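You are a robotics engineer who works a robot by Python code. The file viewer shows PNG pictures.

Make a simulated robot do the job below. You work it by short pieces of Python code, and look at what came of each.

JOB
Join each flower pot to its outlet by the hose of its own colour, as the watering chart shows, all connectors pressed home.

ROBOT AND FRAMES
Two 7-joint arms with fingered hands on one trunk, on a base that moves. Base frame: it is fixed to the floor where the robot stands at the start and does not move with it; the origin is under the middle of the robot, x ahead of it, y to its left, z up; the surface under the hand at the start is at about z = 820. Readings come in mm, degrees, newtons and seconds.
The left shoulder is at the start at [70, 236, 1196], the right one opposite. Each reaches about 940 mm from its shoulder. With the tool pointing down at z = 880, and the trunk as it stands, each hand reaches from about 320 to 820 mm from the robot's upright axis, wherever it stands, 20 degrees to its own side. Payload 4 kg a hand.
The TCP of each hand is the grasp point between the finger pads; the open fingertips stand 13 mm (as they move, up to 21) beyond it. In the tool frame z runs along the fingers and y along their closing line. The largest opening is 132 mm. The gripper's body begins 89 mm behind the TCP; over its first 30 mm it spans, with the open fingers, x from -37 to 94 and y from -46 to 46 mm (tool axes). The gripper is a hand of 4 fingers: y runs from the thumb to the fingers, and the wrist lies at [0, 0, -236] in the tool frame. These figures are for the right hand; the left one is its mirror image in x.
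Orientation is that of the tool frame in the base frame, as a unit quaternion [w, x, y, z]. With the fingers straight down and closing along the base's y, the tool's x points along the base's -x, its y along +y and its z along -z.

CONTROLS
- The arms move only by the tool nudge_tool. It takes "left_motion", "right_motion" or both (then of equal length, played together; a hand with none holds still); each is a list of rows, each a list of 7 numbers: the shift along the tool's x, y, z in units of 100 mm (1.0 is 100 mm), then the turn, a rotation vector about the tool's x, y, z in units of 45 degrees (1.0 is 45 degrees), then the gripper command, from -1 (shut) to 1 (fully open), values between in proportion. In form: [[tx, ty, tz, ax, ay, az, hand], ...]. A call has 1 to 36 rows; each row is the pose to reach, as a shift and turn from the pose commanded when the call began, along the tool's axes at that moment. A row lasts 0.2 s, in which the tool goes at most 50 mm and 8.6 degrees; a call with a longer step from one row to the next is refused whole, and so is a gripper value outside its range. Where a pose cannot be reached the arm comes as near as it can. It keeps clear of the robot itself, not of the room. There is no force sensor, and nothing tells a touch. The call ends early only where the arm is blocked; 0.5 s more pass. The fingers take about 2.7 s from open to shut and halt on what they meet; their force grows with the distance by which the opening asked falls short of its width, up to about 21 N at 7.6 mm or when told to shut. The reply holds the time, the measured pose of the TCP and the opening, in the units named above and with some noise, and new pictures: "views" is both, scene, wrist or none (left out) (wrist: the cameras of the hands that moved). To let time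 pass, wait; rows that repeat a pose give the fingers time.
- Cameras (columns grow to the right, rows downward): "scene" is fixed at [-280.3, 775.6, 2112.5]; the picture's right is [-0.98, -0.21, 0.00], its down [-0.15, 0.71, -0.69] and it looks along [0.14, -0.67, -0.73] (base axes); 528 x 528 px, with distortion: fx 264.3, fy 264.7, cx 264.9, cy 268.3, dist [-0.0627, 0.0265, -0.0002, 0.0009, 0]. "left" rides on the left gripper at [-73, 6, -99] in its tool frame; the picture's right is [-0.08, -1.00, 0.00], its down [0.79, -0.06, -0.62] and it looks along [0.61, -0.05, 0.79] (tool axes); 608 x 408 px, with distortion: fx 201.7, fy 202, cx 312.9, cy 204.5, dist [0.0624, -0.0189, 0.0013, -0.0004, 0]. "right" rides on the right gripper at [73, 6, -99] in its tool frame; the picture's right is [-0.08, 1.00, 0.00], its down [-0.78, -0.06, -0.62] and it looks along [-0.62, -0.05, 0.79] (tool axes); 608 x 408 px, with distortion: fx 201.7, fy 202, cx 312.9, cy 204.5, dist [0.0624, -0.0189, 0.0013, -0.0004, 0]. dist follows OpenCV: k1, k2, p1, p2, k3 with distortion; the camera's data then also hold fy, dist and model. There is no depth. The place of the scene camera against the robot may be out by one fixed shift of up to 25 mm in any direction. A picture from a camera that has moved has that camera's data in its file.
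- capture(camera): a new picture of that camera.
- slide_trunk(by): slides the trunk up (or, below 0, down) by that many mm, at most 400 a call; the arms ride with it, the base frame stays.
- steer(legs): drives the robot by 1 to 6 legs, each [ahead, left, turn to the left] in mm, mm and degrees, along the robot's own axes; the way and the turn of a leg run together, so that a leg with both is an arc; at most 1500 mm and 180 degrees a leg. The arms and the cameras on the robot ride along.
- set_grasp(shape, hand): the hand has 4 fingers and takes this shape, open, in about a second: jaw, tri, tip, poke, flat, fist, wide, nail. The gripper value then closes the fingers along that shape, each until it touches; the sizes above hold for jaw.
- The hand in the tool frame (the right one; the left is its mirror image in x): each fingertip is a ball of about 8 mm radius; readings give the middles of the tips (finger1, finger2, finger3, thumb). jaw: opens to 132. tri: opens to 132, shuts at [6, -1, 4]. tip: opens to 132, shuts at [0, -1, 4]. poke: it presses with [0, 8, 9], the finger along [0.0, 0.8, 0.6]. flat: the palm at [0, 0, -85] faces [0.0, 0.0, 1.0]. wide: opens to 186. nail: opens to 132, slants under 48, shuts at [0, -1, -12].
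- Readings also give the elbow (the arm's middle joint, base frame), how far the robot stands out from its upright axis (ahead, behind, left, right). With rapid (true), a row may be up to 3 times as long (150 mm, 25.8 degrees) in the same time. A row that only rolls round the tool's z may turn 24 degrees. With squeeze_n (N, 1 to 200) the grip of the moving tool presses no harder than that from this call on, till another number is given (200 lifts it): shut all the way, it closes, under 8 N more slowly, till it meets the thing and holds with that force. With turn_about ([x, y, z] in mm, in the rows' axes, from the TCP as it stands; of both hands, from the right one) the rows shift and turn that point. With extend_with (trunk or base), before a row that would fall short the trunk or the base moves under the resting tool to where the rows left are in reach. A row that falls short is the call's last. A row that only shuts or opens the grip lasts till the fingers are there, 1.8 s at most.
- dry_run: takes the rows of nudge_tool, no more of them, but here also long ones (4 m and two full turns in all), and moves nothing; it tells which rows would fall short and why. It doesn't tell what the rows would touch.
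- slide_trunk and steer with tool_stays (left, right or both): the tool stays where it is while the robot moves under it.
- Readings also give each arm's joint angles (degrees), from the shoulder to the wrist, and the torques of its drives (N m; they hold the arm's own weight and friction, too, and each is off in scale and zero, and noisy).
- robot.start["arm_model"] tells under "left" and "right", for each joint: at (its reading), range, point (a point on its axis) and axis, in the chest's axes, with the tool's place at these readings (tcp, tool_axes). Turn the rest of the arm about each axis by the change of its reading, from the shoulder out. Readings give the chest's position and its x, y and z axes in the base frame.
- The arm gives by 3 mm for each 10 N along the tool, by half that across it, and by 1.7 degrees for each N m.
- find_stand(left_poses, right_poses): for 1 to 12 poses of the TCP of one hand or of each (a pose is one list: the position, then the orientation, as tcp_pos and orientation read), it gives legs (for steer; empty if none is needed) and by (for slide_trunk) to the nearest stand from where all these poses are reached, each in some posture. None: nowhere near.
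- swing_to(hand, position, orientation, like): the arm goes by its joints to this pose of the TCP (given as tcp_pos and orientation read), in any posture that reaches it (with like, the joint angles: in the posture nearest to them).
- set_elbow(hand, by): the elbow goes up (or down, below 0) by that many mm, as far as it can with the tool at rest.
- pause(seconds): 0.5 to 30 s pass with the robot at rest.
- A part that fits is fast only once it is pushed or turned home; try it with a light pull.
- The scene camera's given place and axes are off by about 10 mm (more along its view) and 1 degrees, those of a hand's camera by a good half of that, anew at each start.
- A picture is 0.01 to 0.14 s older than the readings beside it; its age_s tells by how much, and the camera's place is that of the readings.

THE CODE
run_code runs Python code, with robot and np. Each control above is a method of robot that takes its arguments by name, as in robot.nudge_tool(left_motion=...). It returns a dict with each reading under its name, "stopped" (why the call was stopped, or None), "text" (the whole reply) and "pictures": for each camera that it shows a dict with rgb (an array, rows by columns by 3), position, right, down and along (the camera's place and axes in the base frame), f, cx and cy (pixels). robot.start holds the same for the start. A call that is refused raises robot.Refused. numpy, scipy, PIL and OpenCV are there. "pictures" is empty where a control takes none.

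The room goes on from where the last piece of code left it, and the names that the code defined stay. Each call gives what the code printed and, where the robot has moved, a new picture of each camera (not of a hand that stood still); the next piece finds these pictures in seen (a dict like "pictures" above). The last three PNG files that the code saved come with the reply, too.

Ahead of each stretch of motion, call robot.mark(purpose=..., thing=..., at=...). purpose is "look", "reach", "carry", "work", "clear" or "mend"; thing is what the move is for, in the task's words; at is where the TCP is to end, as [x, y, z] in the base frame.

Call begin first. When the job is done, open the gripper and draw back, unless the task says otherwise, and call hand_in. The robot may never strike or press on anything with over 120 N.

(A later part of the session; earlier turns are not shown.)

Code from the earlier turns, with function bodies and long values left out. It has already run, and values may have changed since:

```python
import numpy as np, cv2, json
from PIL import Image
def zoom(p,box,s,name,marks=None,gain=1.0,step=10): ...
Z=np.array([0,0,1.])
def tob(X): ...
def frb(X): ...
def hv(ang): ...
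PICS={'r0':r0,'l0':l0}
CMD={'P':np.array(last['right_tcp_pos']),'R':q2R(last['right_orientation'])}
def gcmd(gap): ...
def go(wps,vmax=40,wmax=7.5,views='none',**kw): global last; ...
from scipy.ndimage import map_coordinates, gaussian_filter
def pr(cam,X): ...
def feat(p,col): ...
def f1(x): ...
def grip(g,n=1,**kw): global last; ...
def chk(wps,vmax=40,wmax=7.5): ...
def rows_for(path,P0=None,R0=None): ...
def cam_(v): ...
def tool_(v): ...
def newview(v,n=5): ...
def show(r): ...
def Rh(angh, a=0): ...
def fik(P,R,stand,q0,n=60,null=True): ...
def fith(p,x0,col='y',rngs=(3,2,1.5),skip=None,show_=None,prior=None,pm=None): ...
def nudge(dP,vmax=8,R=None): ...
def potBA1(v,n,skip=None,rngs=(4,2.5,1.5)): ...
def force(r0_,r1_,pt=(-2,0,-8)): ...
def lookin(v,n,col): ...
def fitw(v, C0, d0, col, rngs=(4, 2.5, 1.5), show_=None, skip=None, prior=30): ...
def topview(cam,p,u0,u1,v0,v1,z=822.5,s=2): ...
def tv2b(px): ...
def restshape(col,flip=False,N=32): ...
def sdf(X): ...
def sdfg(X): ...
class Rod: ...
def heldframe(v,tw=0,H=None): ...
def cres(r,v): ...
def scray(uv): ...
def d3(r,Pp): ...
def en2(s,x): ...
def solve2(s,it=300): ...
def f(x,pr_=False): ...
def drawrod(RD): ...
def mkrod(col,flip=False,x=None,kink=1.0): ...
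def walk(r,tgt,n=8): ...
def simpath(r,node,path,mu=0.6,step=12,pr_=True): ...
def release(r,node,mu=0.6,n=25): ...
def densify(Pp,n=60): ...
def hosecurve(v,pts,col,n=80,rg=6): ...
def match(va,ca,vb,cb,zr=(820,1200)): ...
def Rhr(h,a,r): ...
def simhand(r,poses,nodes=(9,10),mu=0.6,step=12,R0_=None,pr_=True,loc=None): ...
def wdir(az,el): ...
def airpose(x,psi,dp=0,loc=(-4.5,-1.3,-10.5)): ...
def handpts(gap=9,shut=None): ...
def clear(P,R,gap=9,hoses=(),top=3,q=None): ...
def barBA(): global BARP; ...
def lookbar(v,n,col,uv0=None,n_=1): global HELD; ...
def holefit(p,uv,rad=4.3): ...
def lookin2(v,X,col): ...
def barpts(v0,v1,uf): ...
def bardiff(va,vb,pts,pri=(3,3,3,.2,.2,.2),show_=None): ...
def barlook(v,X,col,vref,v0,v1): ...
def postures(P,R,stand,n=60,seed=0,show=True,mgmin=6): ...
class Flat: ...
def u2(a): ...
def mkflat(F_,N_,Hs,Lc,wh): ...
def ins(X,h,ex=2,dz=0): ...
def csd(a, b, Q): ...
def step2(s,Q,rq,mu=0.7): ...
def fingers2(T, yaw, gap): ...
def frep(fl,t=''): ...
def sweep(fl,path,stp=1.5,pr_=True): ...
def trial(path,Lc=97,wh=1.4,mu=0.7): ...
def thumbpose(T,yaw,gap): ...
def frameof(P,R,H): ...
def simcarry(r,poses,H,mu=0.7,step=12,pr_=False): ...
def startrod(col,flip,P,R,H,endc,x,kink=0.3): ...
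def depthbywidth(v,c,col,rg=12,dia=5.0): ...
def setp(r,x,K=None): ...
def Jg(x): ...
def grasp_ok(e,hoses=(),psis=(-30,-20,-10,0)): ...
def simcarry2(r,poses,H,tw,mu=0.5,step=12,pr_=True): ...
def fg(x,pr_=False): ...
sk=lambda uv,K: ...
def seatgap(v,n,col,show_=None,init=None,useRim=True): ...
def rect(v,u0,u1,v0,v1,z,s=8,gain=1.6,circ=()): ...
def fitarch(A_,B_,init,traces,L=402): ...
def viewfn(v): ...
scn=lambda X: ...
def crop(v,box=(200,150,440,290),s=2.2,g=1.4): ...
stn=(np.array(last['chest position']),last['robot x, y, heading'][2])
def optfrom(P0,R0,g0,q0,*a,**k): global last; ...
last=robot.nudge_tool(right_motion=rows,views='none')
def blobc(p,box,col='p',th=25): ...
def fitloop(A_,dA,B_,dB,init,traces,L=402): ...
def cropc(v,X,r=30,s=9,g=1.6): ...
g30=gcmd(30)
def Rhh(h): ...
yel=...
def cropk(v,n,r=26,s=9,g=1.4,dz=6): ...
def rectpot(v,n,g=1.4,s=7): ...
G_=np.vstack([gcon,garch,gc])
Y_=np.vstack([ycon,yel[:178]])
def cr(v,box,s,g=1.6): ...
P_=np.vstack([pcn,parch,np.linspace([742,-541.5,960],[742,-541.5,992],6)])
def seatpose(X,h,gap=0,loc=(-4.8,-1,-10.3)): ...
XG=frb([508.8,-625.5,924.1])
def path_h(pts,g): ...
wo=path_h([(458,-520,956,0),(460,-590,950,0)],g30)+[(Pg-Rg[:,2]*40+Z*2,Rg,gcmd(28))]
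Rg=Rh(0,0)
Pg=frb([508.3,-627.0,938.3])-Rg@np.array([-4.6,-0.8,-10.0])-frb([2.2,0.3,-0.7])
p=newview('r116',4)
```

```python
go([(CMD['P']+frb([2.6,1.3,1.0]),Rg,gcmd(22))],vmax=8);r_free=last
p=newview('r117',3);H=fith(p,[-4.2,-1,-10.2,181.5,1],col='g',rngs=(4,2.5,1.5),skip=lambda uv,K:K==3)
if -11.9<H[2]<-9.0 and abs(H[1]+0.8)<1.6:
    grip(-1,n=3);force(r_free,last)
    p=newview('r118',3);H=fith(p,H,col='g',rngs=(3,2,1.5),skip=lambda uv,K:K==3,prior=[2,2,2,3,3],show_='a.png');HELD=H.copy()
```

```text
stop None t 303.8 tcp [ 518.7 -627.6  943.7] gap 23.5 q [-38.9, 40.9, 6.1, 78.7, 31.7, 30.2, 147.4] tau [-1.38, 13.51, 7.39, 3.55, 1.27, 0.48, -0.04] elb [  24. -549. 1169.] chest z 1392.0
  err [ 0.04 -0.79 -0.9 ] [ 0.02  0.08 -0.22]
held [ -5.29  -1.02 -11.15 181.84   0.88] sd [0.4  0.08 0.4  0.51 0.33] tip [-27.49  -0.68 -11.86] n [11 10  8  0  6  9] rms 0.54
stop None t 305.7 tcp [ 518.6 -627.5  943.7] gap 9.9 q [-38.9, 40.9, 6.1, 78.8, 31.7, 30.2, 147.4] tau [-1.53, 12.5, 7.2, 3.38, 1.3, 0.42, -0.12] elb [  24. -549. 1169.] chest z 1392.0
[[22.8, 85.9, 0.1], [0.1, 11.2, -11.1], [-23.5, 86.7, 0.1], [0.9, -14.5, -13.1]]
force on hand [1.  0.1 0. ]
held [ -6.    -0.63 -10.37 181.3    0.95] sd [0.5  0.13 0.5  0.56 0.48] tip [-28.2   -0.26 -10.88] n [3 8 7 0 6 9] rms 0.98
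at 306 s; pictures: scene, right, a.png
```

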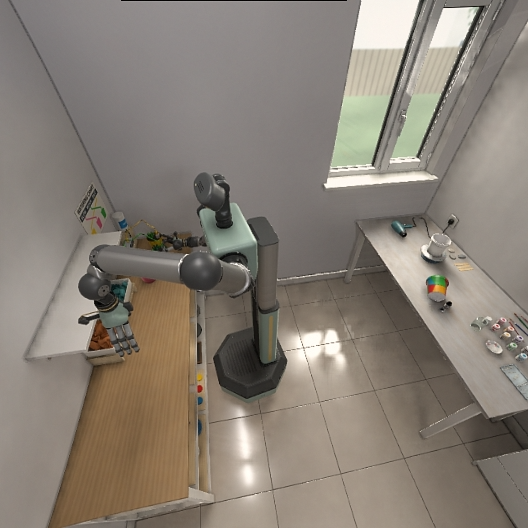

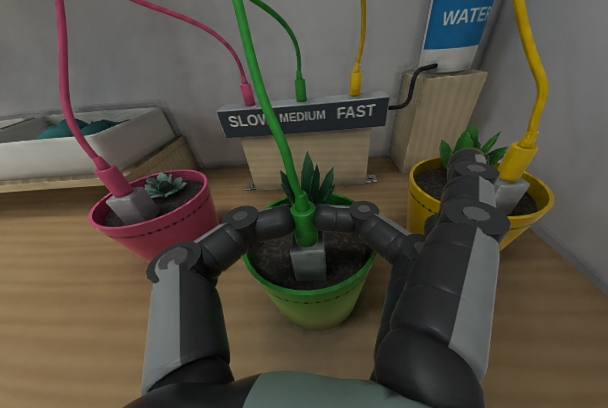

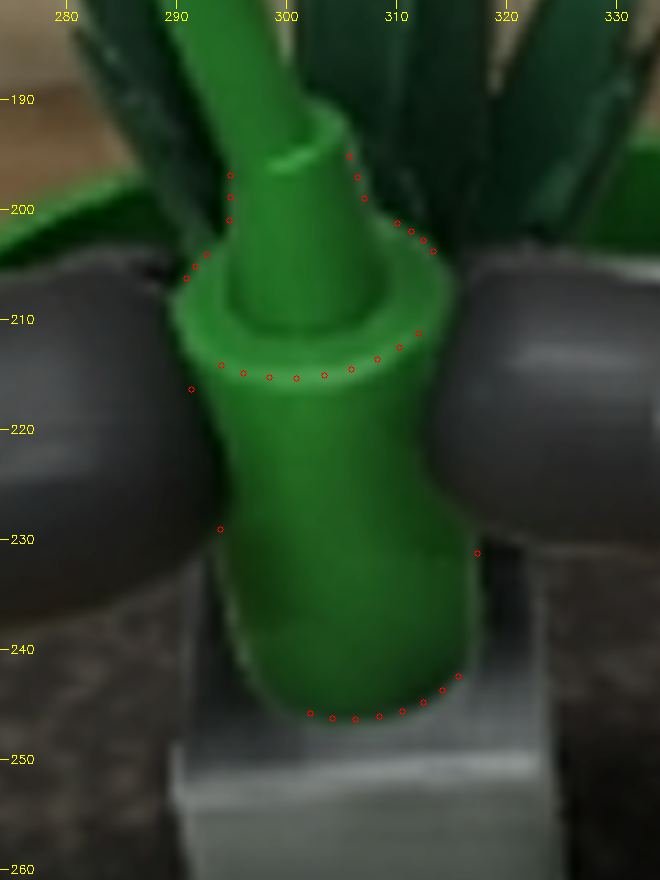

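```python
def footgap(v,col,x0=303,x1=310,y0=236,y1=258):
    im=PICS[v]['rgb'].astype(float);F=feat(PICS[v],col) if col!='y' else (im[...,0]+im[...,1])/2-im[...,2];G=im.mean(2);ys=np.arange(y0,y1,0.05)
    f=np.mean([map_coordinates(F,[ys,np.full_like(ys,x)],order=3) for x in range(x0,x1)],0);g=np.mean([map_coordinates(G,[ys,np.full_like(ys,x)],order=3) for x in range(x0,x1)],0)
    lo=np.median(f[-60:]);hi=np.median(f[:40]);i=np.nonzero(f>(lo+hi)/2)[0];i=i[i<len(f)-60].max();j=i+30+np.argmax(g[i+30:i+220]);print(v,'foot %.2f highlight %.2f diff %.2f px'%(ys[i],ys[j],ys[j]-ys[i]));return ys[j]-ys[i]
for v in ('r76','r77','r117','r118'): footgap(v,'g')
for v in ('r100','r101','r102'): footgap(v,'p')
Pn0=CMD['P'].copy()
nudge(-Z*13.5+hv(0)*-0.5,vmax=5);force(r_free,last);e1=last['right_tcp_pos'][2]-CMD['P'][2]
newview('r119',3);footgap('r119','g')
nudge(Z*(e1+1.5),vmax=7);force(r_free,last)
newview('r120',3);footgap('r120','g')
Image.fromarray(np.hstack([crop(v,(285,225,330,265),8,1.8) for v in ('r118','r119','r120')])).save('a.png')
```

```text
r76 foot 242.40 highlight 248.80 diff 6.40 px
r77 foot 244.20 highlight 251.25 diff 7.05 px
r117 foot 245.70 highlight 251.55 diff 5.85 px
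r118 foot 245.55 highlight 251.20 diff 5.65 px
r100 foot 243.05 highlight 250.15 diff 7.10 px
r101 foot 241.85 highlight 247.50 diff 5.65 px
r102 foot 242.80 highlight 250.15 diff 7.35 px
stop None t 306.8 tcp [ 518.8 -627.9  941.9] gap 9.4 q [-37.3, 40.9, 4.5, 76.7, 33.2, 31.2, 147.9] tau [-6.5, 7.87, -2.58, -0.38, -3.37, -1.41, -0.1] elb [  30. -545. 1167.] chest z 1392.2
  err [ 0.64 -1.06 10.8 ] [-0.37 -0.59 -0.48]
t: 306.8
left_tcp_pos: [267.2, 444.8, 1361.0]
left_orientation: [-0.001, -0.288, 0.958, -0.001]
left_finger_gap: 131.8
left_shape: jaw
left_fingertips: [[-23.4, 73.8, 5.3], [0.1, 73.6, 4.9], [22.9, 73.5, 4.8], [0.0, -76.7, 4.1]]
left_joint angles: [-18.9, 146.1, 35.0, 104.0, -76.1, 50.5, -132.0]
left_joint torques: [11.95, 7.06, 5.52, -3.56, 0.15, 0.16, -0.03]
left_elbow: [-25.3, 386.4, 1666.6]
right_tcp_pos: [725.5, -370.2, 941.9]
right_orientation: [-0.139, 0.689, 0.142, 0.697]
right_finger_gap: 9.4
right_shape: nail
right_fingertips: [[22.3, 78.1, 3.7], [0.1, 11.2, -11.1], [-23.5, 77.4, 4.6
force on hand [-1.1 -2.7 19. ]
r119 foot 243.40 highlight 248.55 diff 5.15 px
stop None t 307.5 tcp [ 517.4 -626.9  942.1] gap 9.2 q [-39.0, 41.3, 5.3, 78.7, 32.8, 29.9, 148.0] tau [-0.94, 12.83, 6.13, 3.81, 1.22, 0.82, -0.12] elb [  24. -549. 1170.] chest z 1391.7
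  err [-0.8  -0.11 -1.3 ] [ 0.07  0.32 -0.55]
force on hand [ 1.8 -1.5 -0.5]
r120 foot 243.50 highlight 248.45 diff 4.95 px
at 308 s; pictures: scene, right, a.png
```

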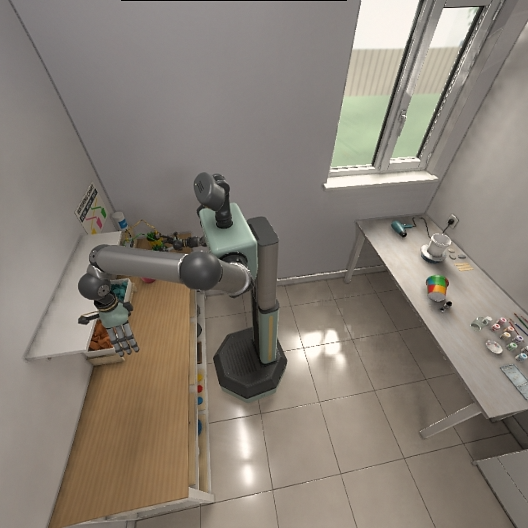

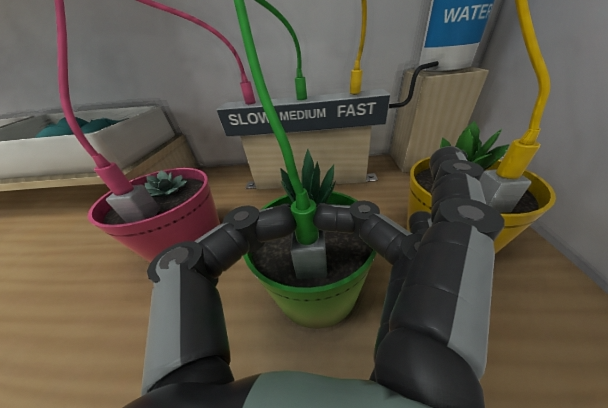

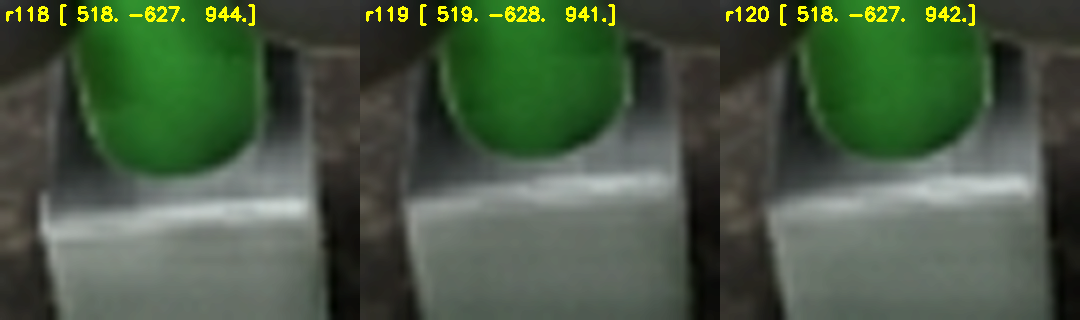

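```python
for v in ('r42','r47','r115'):
    try: fitw(v,np.array([563.,-783.5,939.]),[0,-89.5],'y',prior=np.array([6,6,0.5,30,1]),rngs=(6,3,1.5))
    except Exception as e: print(e)
XY=frb([563.5,-784.5,924.1])
for h in (-15,-22,-30,-38):
    P,R=seatpose(XY,h,2);q,e,mg,J=fik(P,R,stn,np.array(last['right_joint angles']));print(h,q.round(),round(mg),round(e,1),tob(J[3]).round(),clear(P-Z*2,R,28,[G_,yel[12:]],4,q))
P0=CMD['P']-Z*1.0;R0=CMD['R'];Pb=P0-hv(0)*48+Z*6
robot.mark(purpose='clear',thing='green connector in the green pot',at=[float(x) for x in Pb])
go([(P0,R0,gcmd(14))],vmax=8);grip(g30)
go([(P0-hv(0)*20+Z*1,R0,g30),(Pb,R0,g30)],vmax=22)
p=newview('r121',6)
Image.fromarray(np.hstack([cv2.resize(rectpot(v,'g',s=8),(480,480)) for v in ('r115','r121')])).save('b.png')
xy=fitw('r121',np.array([563.,-783.5,939.]),[0,-89.5],'y',prior=np.array([6,6,0.5,30,1]),rngs=(6,3,1.5),show_='a.png')
```

```text
free [ 564.67 -785.23  939.82   -7.73  -94.36] sd [0.72 0.55 0.84 6.98 0.8 ] [27 13  3  1  3  9] rms 1.33
free [ 562.93 -785.1   939.77    5.33  -89.29] sd [ 0.54  0.3   0.72 22.41  0.46] [25 13  8  0  5  9] rms 0.92
free [ 565.47 -785.67  938.21    3.61  -89.11] sd [ 0.71  0.59  0.35 23.5   0.5 ] [18 12  8  8  6  9] rms 1.07
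-15 [ -5.  29.  57.  46. -38.  28.  93.] 44 0.0 [ 149. -488. 1102.] [('rwall', -13, [23, 103, -12]), ('ysock', 13, [0, -24, -13]), ('yplant', 18, [0, -24, -13]), ('ypot', 26, [0, -50, -28])]
-22 [ -3.  23.  60.  55. -31.  22.  93.] 46 0.0 [ 146. -453. 1081.] [('rwall', -8, [23, 103, -12]), ('ysock', 12, [0, -24, -13]), ('yplant', 16, [0, -24, -13]), ('ypot', 26, [0, -54, -37])]
-30 [ -2.  17.  59.  62. -21.  17.  94.] 40 0.0 [ 148. -420. 1067.] [('rwall', -2, [23, 103, -12]), ('ysock', 12, [0, -24, -13]), ('yplant', 13, [0, -24, -13]), ('ypot', 25, [0, -54, -37])]
-38 [-1. 13. 56. 66. -8. 15. 96.] 36 0.0 [ 153. -397. 1060.] [('rwall', 7, [23, 103, -12]), ('yplant', 10, [0, -24, -13]), ('ysock', 11, [0, -24, -13]), ('gpot', 14, [-20, -24, -125])]
stop None t 308.2 tcp [ 518.7 -628.   943.1] gap 11.8 q [-38.9, 41.2, 5.3, 78.4, 32.8, 30.2, 148.0] tau [-1.18, 12.78, 6.88, 3.63, 1.17, 0.53, -0.11] elb [  23. -547. 1168.] chest z 1391.1
  err [ 0.47 -1.2   0.7 ] [ 0.1   0.06 -0.3 ]
stop None t 309.5 tcp [ 519.1 -627.8  942.8] gap 30.3 q [-38.8, 41.2, 5.2, 78.3, 32.8, 30.2, 148.0] tau [-0.64, 12.92, 7.06, 3.32, 1.33, 0.43, -0.09] elb [  23. -547. 1168.] chest z 1391.1
[[23.5, 94.1, -5.1], [-0.3, 23.9, -11.3], [-23.1, 100.8, -10.6], [0.5, -25.0, -12.3]]
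stop None t 310.6 tcp [ 469.8 -628.   949.5] gap 30.5 q [-47.0, 39.3, 8.5, 82.9, 35.1, 32.1, 148.4] tau [-3.0, 11.3, 7.19, 2.93, 1.33, 0.55, -0.1] elb [  -9. -548. 1190.] chest z 1391.1
  err [-0.35 -1.21  1.1 ] [ 0.03  0.16 -0.24]
free [ 566.78 -786.21  937.39   -0.23  -89.97] sd [ 0.82  0.63  0.42 29.99  0.45] [24 13  8  7  6  9] rms 1.08
at 311 s; pictures: scene, right, b.png, a.png
```

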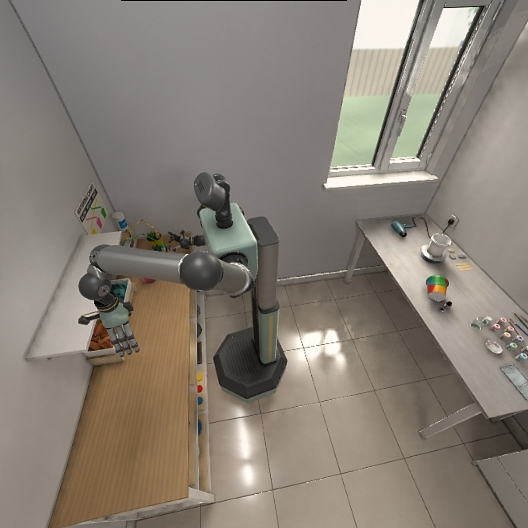

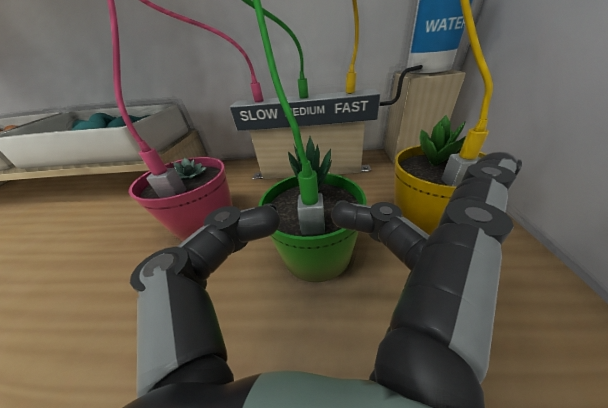

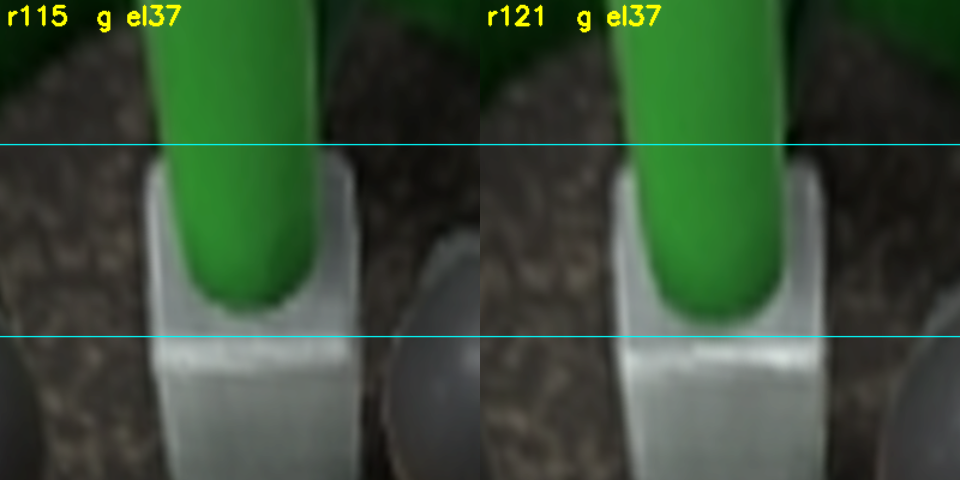

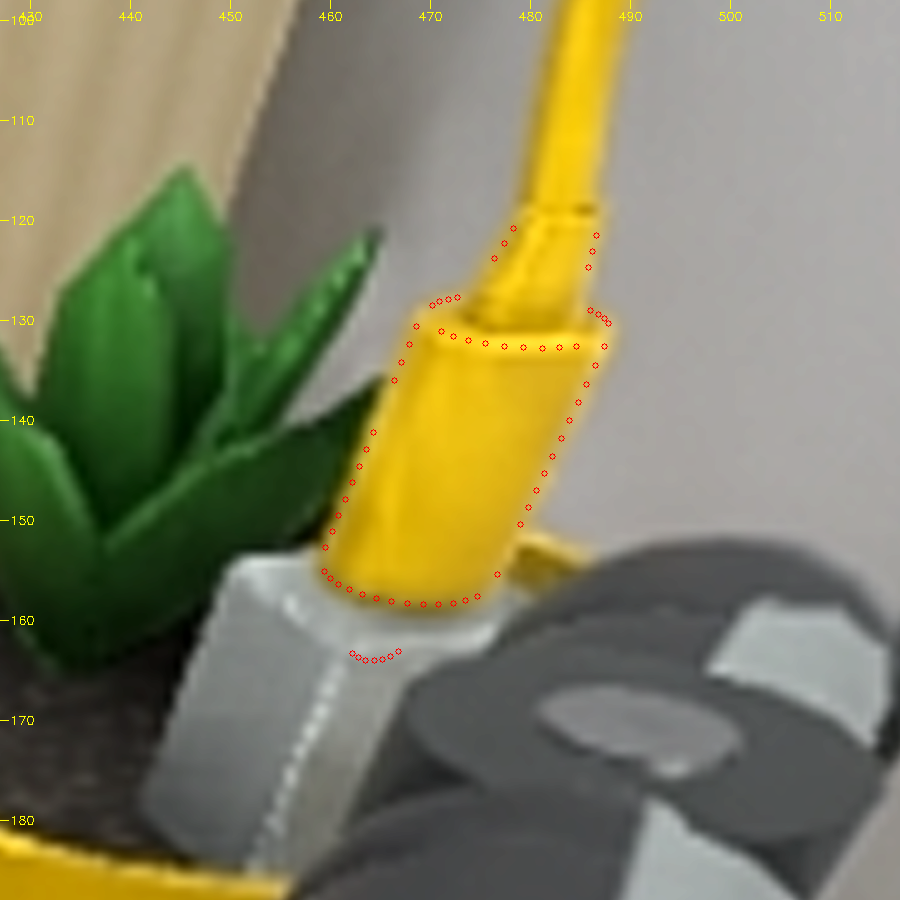

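```python
XY=frb([564.5,-785.3,924.1]);Pg,Rg=seatpose(XY,-40,2)
wo=path_h([(462,-665,954,-10),(470,-700,958,-22),(497,-730,957,-34)],g30)+[(Pg-Rg[:,2]*40+Z*3,Rg,gcmd(28))]
q=np.array(last['right_joint angles'])
for P,R,g in wo+[(Pg-Z*3,Rg,gcmd(26))]:
    q,e,mg,J=fik(P,R,stn,q,null=False);print(tob(P).round(),q.round(),tob(J[3]).round(),clear(P,R,30,[G_,yel[12:]],4,q))
chk(wo+[(Pg-Z*14,Rg,gcmd(26))],30);
```

```text
[ 462. -665.  954.] [-47.  36.  11.  84.  37.  25. 148.] [ -19. -536. 1180.] [('gpot', 46, [0, -39, -18]), ('hose0', 47, [0, -32, -15]), ('gsock', 48, [0, -24, -13]), ('gplant', 71, [0, -32, -15])]
[ 470. -700.  958.] [-43.  34.  13.  85.  39.  15. 145.] [ -14. -522. 1162.] [('hose0', 34, [0, -46, -20]), ('gsock', 38, [0, -46, -20]), ('gpot', 44, [0, -50, -28]), ('gplant', 59, [0, -46, -20])]
[ 497. -730.  957.] [-34.  31.  12.  83.  41.   4. 139.] [  18. -504. 1131.] [('hose0', 19, [0, -58, -45]), ('gsock', 26, [0, -58, -45]), ('gplant', 39, [0, -58, -45]), ('gpot', 40, [0, -58, -45])]
[ 541. -767.  947.] [-21.  32.  11.  71.  40.   2. 138.] [  79. -496. 1109.] [('gpot', 14, [-20, -24, -105]), ('gplant', 30, [0, -51, -65]), ('gsock', 31, [-20, -24, -105]), ('ysock', 33, [0, -24, -13])]
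[ 572. -793.  941.] [-13.  34.  10.  61.  37.   5. 139.] [ 121. -497. 1107.] [('yplant', 7, [0, -24, -13]), ('rwall', 8, [23, 103, -12]), ('ysock', 10, [0, -24, -13]), ('gpot', 10, [-20, -24, -125])]
8 rows: every row is in reach
at 311 s; pictures: scene
```

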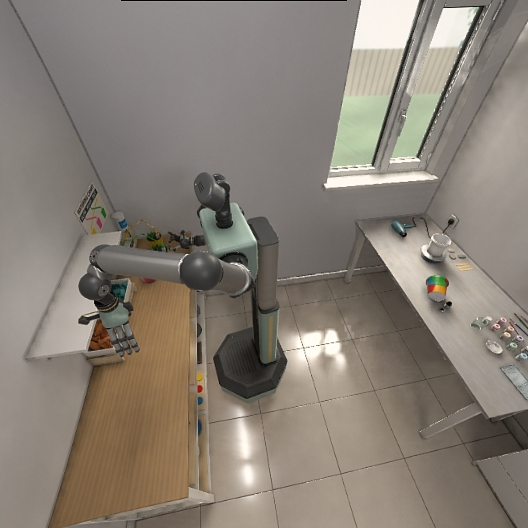

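```python
Rg=Rh(-40,3);Pg=XY+Z*14.9-Rg@np.array([-4.6,-0.8,-10.2])
wo=path_h([(462,-665,954,-10),(468,-702,958,-22,1),(495,-734,957,-34,2)],g30)+[(Pg-Rg[:,2]*40+Z*2,Rg,gcmd(27))]
robot.mark(purpose='mend',thing='yellow connector standing proud in the yellow pot',at=[float(x) for x in Pg])
go(wo,vmax=30)
p=newview('r122',6);zoom(p,(0,0,608,408),1.8,'a.png',gain=1.3,step=40)
xy=fitw('r122',np.array([564.5,-785.3,939.]),[0,-89.5],'y',prior=np.array([6,6,0.7,30,1]),rngs=(6,3,1.5),skip=lambda uv,K:K==3)
Image.fromarray(np.hstack([cropk('r122','y',r=24,s=10),cv2.resize(rectpot('r122','y',s=8),(480,480))])).save('b.png');print('pose-cmd',tob(tool_('r122')[0]-CMD['P']))
```

```text
stop None t 312.7 tcp [ 539.6 -767.8  944.7] gap 26.6 q [-23.6, 33.5, 11.1, 74.8, 38.6, -2.5, 139.1] tau [1.75, 15.48, 6.55, 5.22, 1.07, 0.48, -0.15] elb [  68. -505. 1118.] chest z 1391.2
  err [-1.8  -0.86 -2.45] [ 0.27 -0.13 -0.08]
free [ 563.54 -786.01  938.73  -37.12  -89.18] sd [ 0.57  0.38  0.53 22.96  0.61] [22 13  7  0  6  9] rms 1.34
pose-cmd [-1.43 -1.02 -2.02]
at 313 s; pictures: scene, right, a.png, b.png
```

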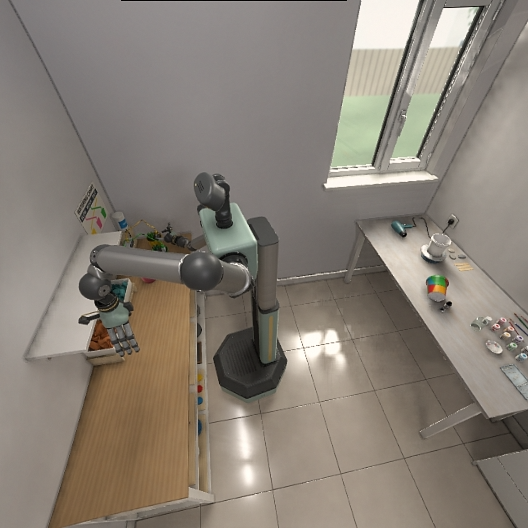

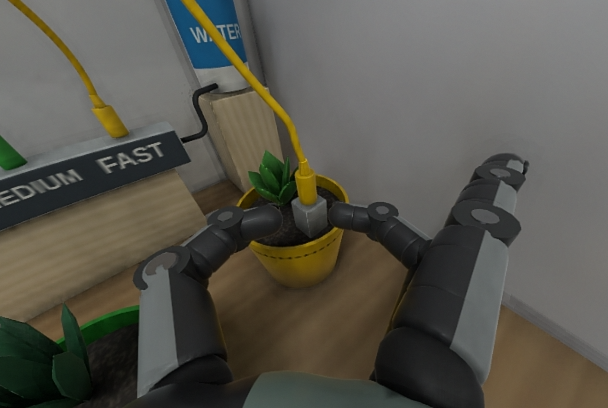

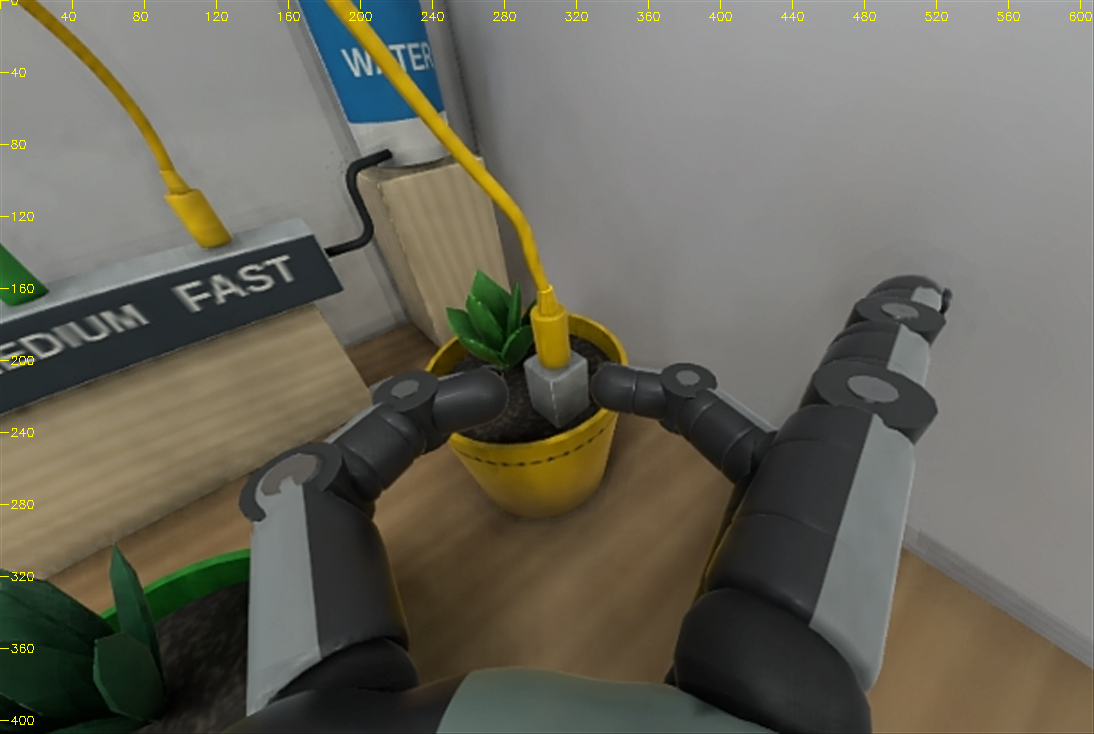

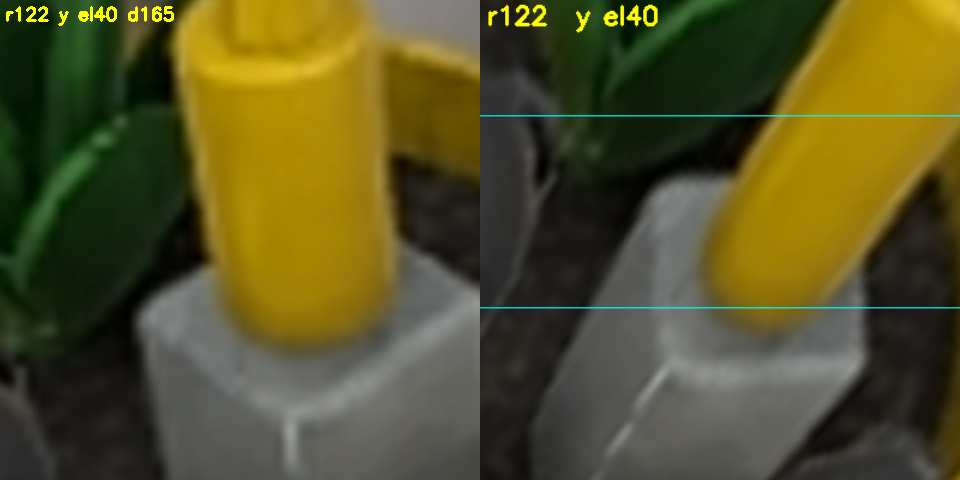

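```python
Pg=frb([563.8,-786.0,938.9])-Rg@np.array([-4.8,-0.8,-10.0])+frb([0,0.8,1.4])
go([(Pg-Rg[:,2]*12,Rg,gcmd(25)),(Pg,Rg,gcmd(24))],vmax=14);r_free=last
p=newview('r123',4);H=fith(p,[-4.5,-1,-10,177,0],col='y',show_='a.png',rngs=(5,2.5,1.5),skip=lambda uv,K:K==3)
if -11.5<H[2]<-8.6 and abs(H[1]+0.8)<1.5:
    grip(-1,n=3);force(r_free,last)
    p=newview('r124',3);H=fith(p,H,col='y',rngs=(3,2,1.5),skip=lambda uv,K:K==3,prior=[2,2,2,3,3],show_='b.png');HELD=H.copy()
```

```text
stop None t 314.4 tcp [ 569.  -792.1  945. ] gap 22.9 q [-17.1, 35.2, 11.0, 66.9, 34.9, -0.4, 140.0] tau [4.06, 16.42, 6.23, 5.38, 1.12, 0.51, -0.14] elb [ 106. -509. 1118.] chest z 1392.7
  err [-2.17  0.33  0.43] [ 0.2  -0.09 -0.16]
held [ -4.96  -0.54  -8.58 176.35   0.01] sd [0.43 0.07 0.43 0.47 0.33] tip [-27.13  -0.54  -7.17] n [22 12  7  0  3  9] rms 1.01
at 314 s; pictures: scene, right, a.png
```

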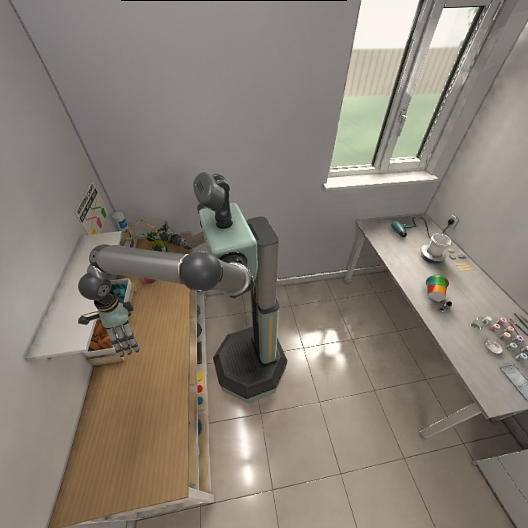

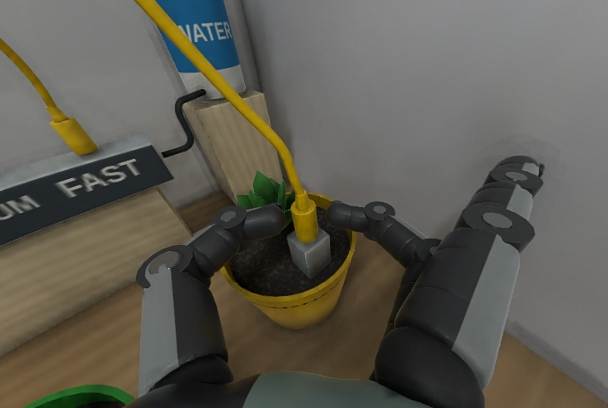

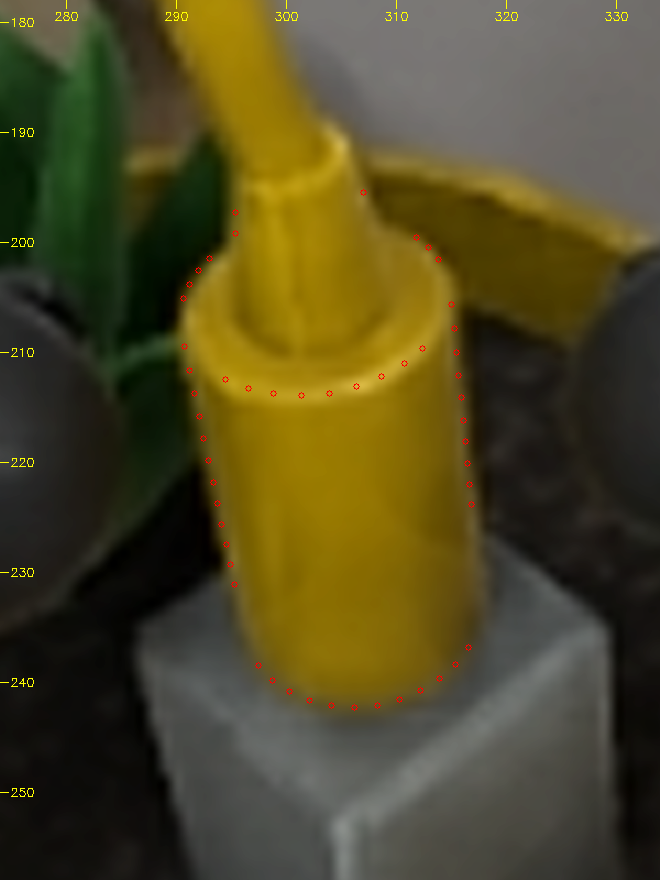

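```python
Pg2=CMD['P']+Rg[:,2]*1.2
last=robot.nudge_tool(right_motion=rows_for([(Pg2,Rg,gcmd(21)),(Pg2,Rg,-1),(Pg2,Rg,-1),(Pg2,Rg,-1)]),views='none');CMD['P'],CMD['g']=Pg2,-1;show(last);force(r_free,last)
p=newview('r124',3);H=fith(p,H,col='y',rngs=(3,2,1.5),skip=lambda uv,K:K==3,prior=[2,2,2,3,3]);HELD=H.copy()
if last['right_finger_gap']>7 and H[2]<-7.3:
    nudge(-Z*14.5,vmax=5);force(r_free,last);e1=last['right_tcp_pos'][2]-CMD['P'][2]
    newview('r125',3)
    nudge(Z*(e1+2.6),vmax=7);force(r_free,last)
    newview('r126',3)
    Image.fromarray(np.hstack([crop(v,(283,222,331,262),7.4,1.8) for v in ('r124','r125','r126')])).save('a.png')
```

```text
stop None t 316.4 tcp [ 571.3 -792.3  944.9] gap 9.4 q [-16.7, 35.2, 11.0, 66.6, 34.8, -0.3, 139.9] tau [4.59, 16.41, 6.15, 5.12, 1.34, 0.87, -0.08] elb [ 106. -506. 1117.] chest z 1392.7
force on hand [ 1.2 -1.3 -1.2]
held [ -5.67  -0.57  -9.44 175.64   0.8 ] sd [0.53 0.12 0.53 0.52 0.37] tip [-27.82  -0.26  -7.76] n [9 9 6 0 3 9] rms 0.92
stop None t 317.4 tcp [ 571.9 -792.6  941.1] gap 9.5 q [-14.5, 34.7, 10.6, 63.3, 34.9, 2.0, 140.0] tau [0.29, 8.34, -0.44, 0.56, -3.03, -1.4, -0.16] elb [ 113. -502. 1114.] chest z 1392.1
  err [-0.15  0.6  11.09] [-0.23 -0.77 -0.16]
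t: 317.4
left_tcp_pos: [265.9, 446.3, 1360.4]
left_orientation: [0.001, -0.287, 0.958, -0.001]
left_finger_gap: 131.8
left_shape: jaw
left_fingertips: [[-23.4, 73.8, 5.3], [0.1, 73.6, 4.9], [22.9, 73.5, 4.8], [0.0, -76.7, 4.1]]
left_joint angles: [-18.8, 146.0, 35.0, 104.1, -76.1, 50.5, -131.9]
left_joint torques: [11.44, 7.32, 5.23, -4.0, 0.28, 0.18, -0.09]
left_elbow: [-27.0, 386.1, 1667.5]
right_tcp_pos: [839.6, -500.3, 941.1]
right_orientation: [0.099, 0.713, -0.107, 0.686]
right_finger_gap: 9.5
right_shape: nail
right_fingertips: [[22.7, 78.1, 2.3], [0.1, 11.1, -11.9], [-23.3, 88.5, -0.6]
force on hand [-2.1 -1.3 16.1]
stop None t 318.1 tcp [ 572.6 -794.5  942.3] gap 9.4 q [-16.4, 35.8, 10.1, 65.9, 35.3, -0.5, 140.6] tau [4.74, 16.07, 5.86, 4.7, 1.02, 0.57, -0.1] elb [ 107. -511. 1117.] chest z 1392.7
  err [ 0.54 -1.34 -1.4 ] [ 0.17  0.03 -0.08]
force on hand [-0.1  0.   0.4]
at 318 s; pictures: scene, right, a.png
```

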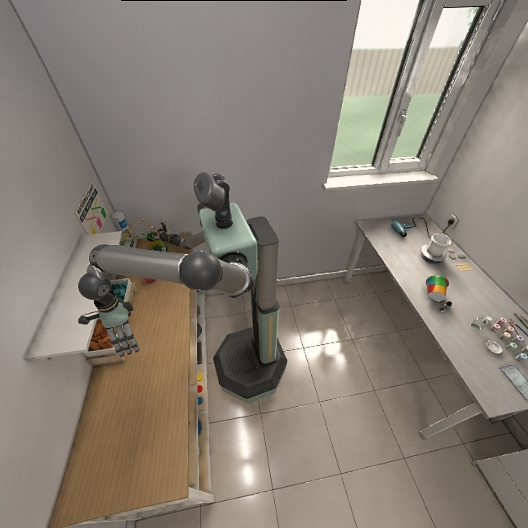

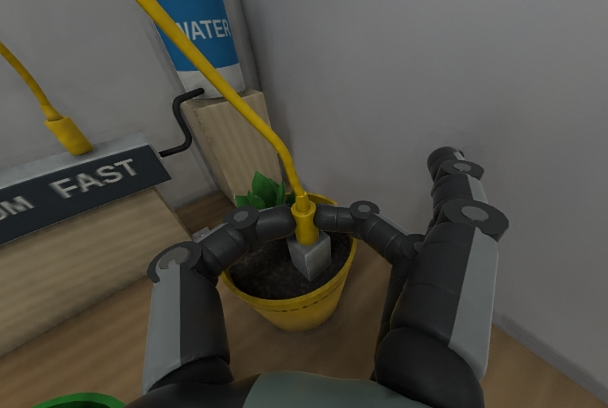

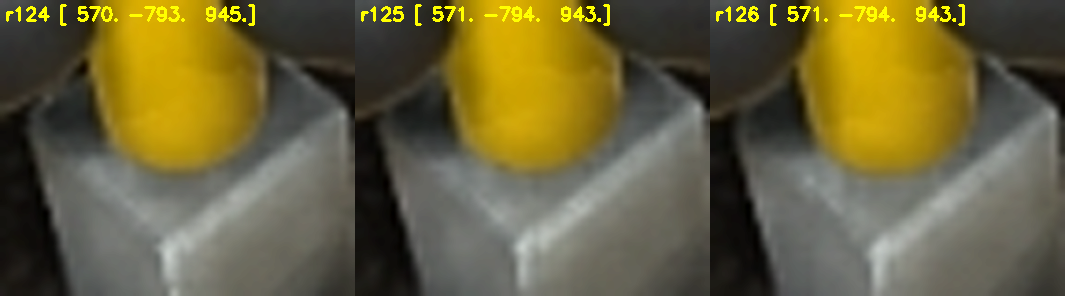

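```python
newview('r126',8)
Image.fromarray(np.vstack([np.hstack([crop(v,(285,225,333,262),7.4,1.8) for v in vs]) for vs in (('r37','r38','r39'),('r40','r41','r123'),('r124','r125','r126'))])).save('a.png')
for v in ('r38','r39','r124','r125','r126'):
    h_=fith(PICS[v],[-5,-0.6,-9,178,0.5],col='y',rngs=(3,2,1.5),skip=lambda uv,K:K==3,prior=[2,2,2,4,3])
Image.fromarray(np.hstack([rectpot(v,'y',1.8,s=7) for v in ('r124','r125','r126')])).save('b.png')
```

```text
held [-11.83  -3.89  -2.1  174.53 -10.97] sd [1.44 0.25 1.82 5.94 0.61] tip [-33.54  -8.12  -0.02] n [12  0  1  0  1  3] rms 2.06
held [ -5.23  -1.46  -0.04 148.1   -3.24] sd [1.11 0.25 1.11 1.51 1.18] tip [-24.06  -2.72  11.68] n [9 2 1 0 0 3] rms 2.25
held [ -5.71  -0.57  -9.42 175.74   0.8 ] sd [0.56 0.12 0.55 0.53 0.37] tip [-27.86  -0.26  -7.76] n [9 9 5 0 3 9] rms 0.93
held [ -4.29  -0.19 -10.38 178.1    0.62] sd [0.56 0.11 0.54 0.52 0.32] tip [-26.49   0.05  -9.65] n [11 10  7  0  3  9] rms 0.82
held [ -5.17  -0.36 -10.15 177.46  -0.22] sd [0.46 0.09 0.46 0.5  0.31] tip [-27.36  -0.45  -9.16] n [11 11  7  0  4  9] rms 0.95
at 318 s; pictures: a.png, b.png
```

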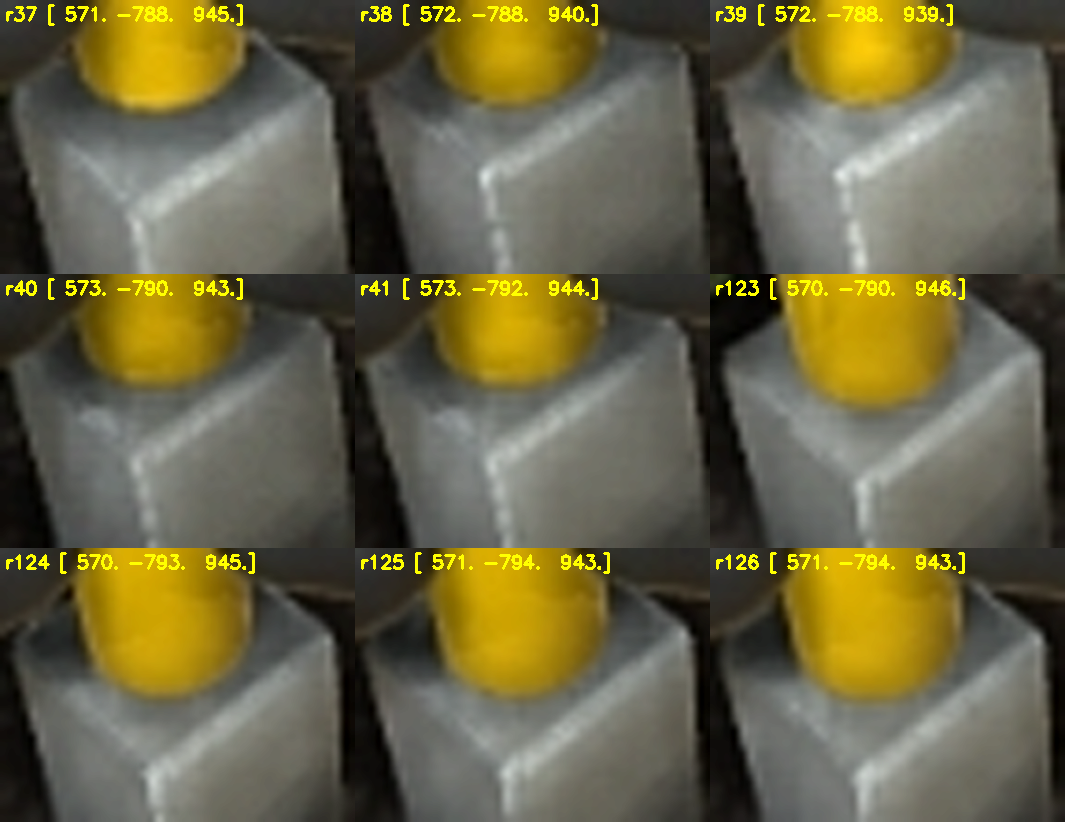

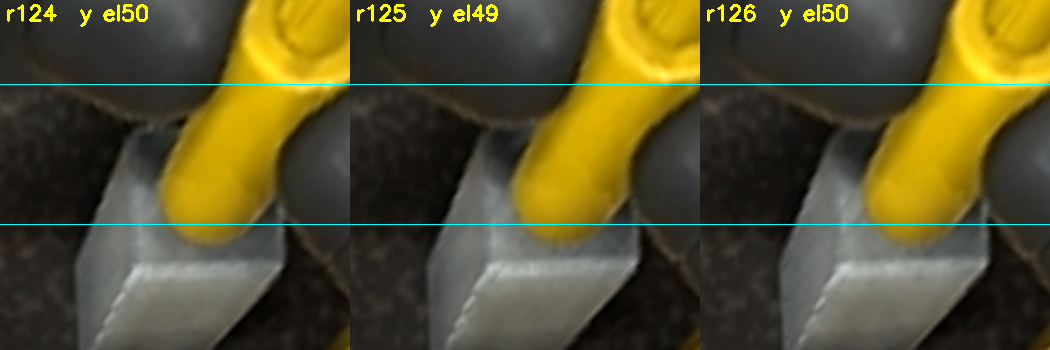

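```python
def barzoom(v,s=9):
    c=cam_(v);mk=[]
    for v_ in (-541.5,-616.1,-690.8):
        C=frb([742.5,v_,0]);d=C-c[0];d[2]=0;d/=np.linalg.norm(d)
        mk+=[C-d*7+Z*959.6,C-d*7+Z*985.0]
    mk=pr(c,np.array(mk));x0,y0=(mk.min(0)-[14,14]).astype(int);x1,y1=(mk.max(0)+[14,12]).astype(int);zoom(PICS[v],(x0,y0,x0+128,y0+52),8,'a.png',marks=mk,gain=1.5);return np.array(Image.open('a.png'))
Image.fromarray(np.vstack([barzoom(v) for v in ('r115','r121')])).save('a.png')
zoom(PICS['r126'],(35,85,125,175),10,'b.png',gain=1.7)
for v in ('r114','r115','r121','r120'):
    print(v)
    for col,v_ in (('p',-541.5),('g',-616.1),('y',-690.8)): fitw(v,np.array([742.5,v_,973.]),[0,-89.5],col,prior=np.array([.3,3,10,30,1]),skip=lambda uv,K:K==3)
```

```text
r114
free [ 742.5  -540.49  971.13  -13.37  -89.36] sd [ 0.3   0.12  0.13 28.34  0.93] [28 13  8  0  6  6] rms 0.63
free [ 742.59 -615.54  970.99   -2.48  -89.83] sd [ 0.32  0.17  0.13 29.82  0.8 ] [28 13  8  0  6  7] rms 0.51
free [ 742.63 -691.26  972.73    6.74  -87.85] sd [ 0.34  0.24  0.15 21.96  1.15] [28 13  4  0  6  9] rms 0.92
r115
free [ 742.55 -540.81  972.48    2.54  -88.95] sd [ 0.3   0.12  0.12 22.13  0.97] [28 13  8  0  6  7] rms 0.64
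free [ 742.56 -615.78  972.64   -5.86  -89.67] sd [ 0.31  0.09  0.11 29.6   0.88] [28 13  8  0  6  7] rms 0.53
free [ 742.68 -691.48  974.44   52.06  -87.85] sd [ 0.37  0.13  0.14 43.7   1.04] [28 13  8  0  6  9] rms 0.93
r121
free [ 742.62 -539.29  971.23    1.73  -89.81] sd [ 0.33  0.13  0.17 29.71  0.94] [28 13  8  0  6  7] rms 0.87
free [ 742.64 -614.34  971.65   -1.41  -89.53] sd [ 0.35  0.1   0.17 27.72  0.96] [28 13  8  0  6  5] rms 1.00
free [ 742.61 -690.09  973.49   41.63  -87.92] sd [ 0.32  0.13  0.15 34.9   1.16] [28 12  6  0  6  7] rms 0.74
r120
free [ 742.68 -541.03  971.72   -0.66  -90.22] sd [ 0.37  0.15  0.15 29.55  1.03] [28 13  8  0  6  5] rms 0.91
free [ 742.69 -615.82  971.98    6.    -89.38] sd [ 0.38  0.09  0.13 25.94  0.89] [28 13  7  0  6  7] rms 0.73
free [ 742.6  -691.46  973.67   71.78  -88.13] sd [ 0.32  0.11  0.12 42.32  0.54] [27 13  8  0  6  9] rms 0.58
at 318 s; pictures: a.png, b.png
```

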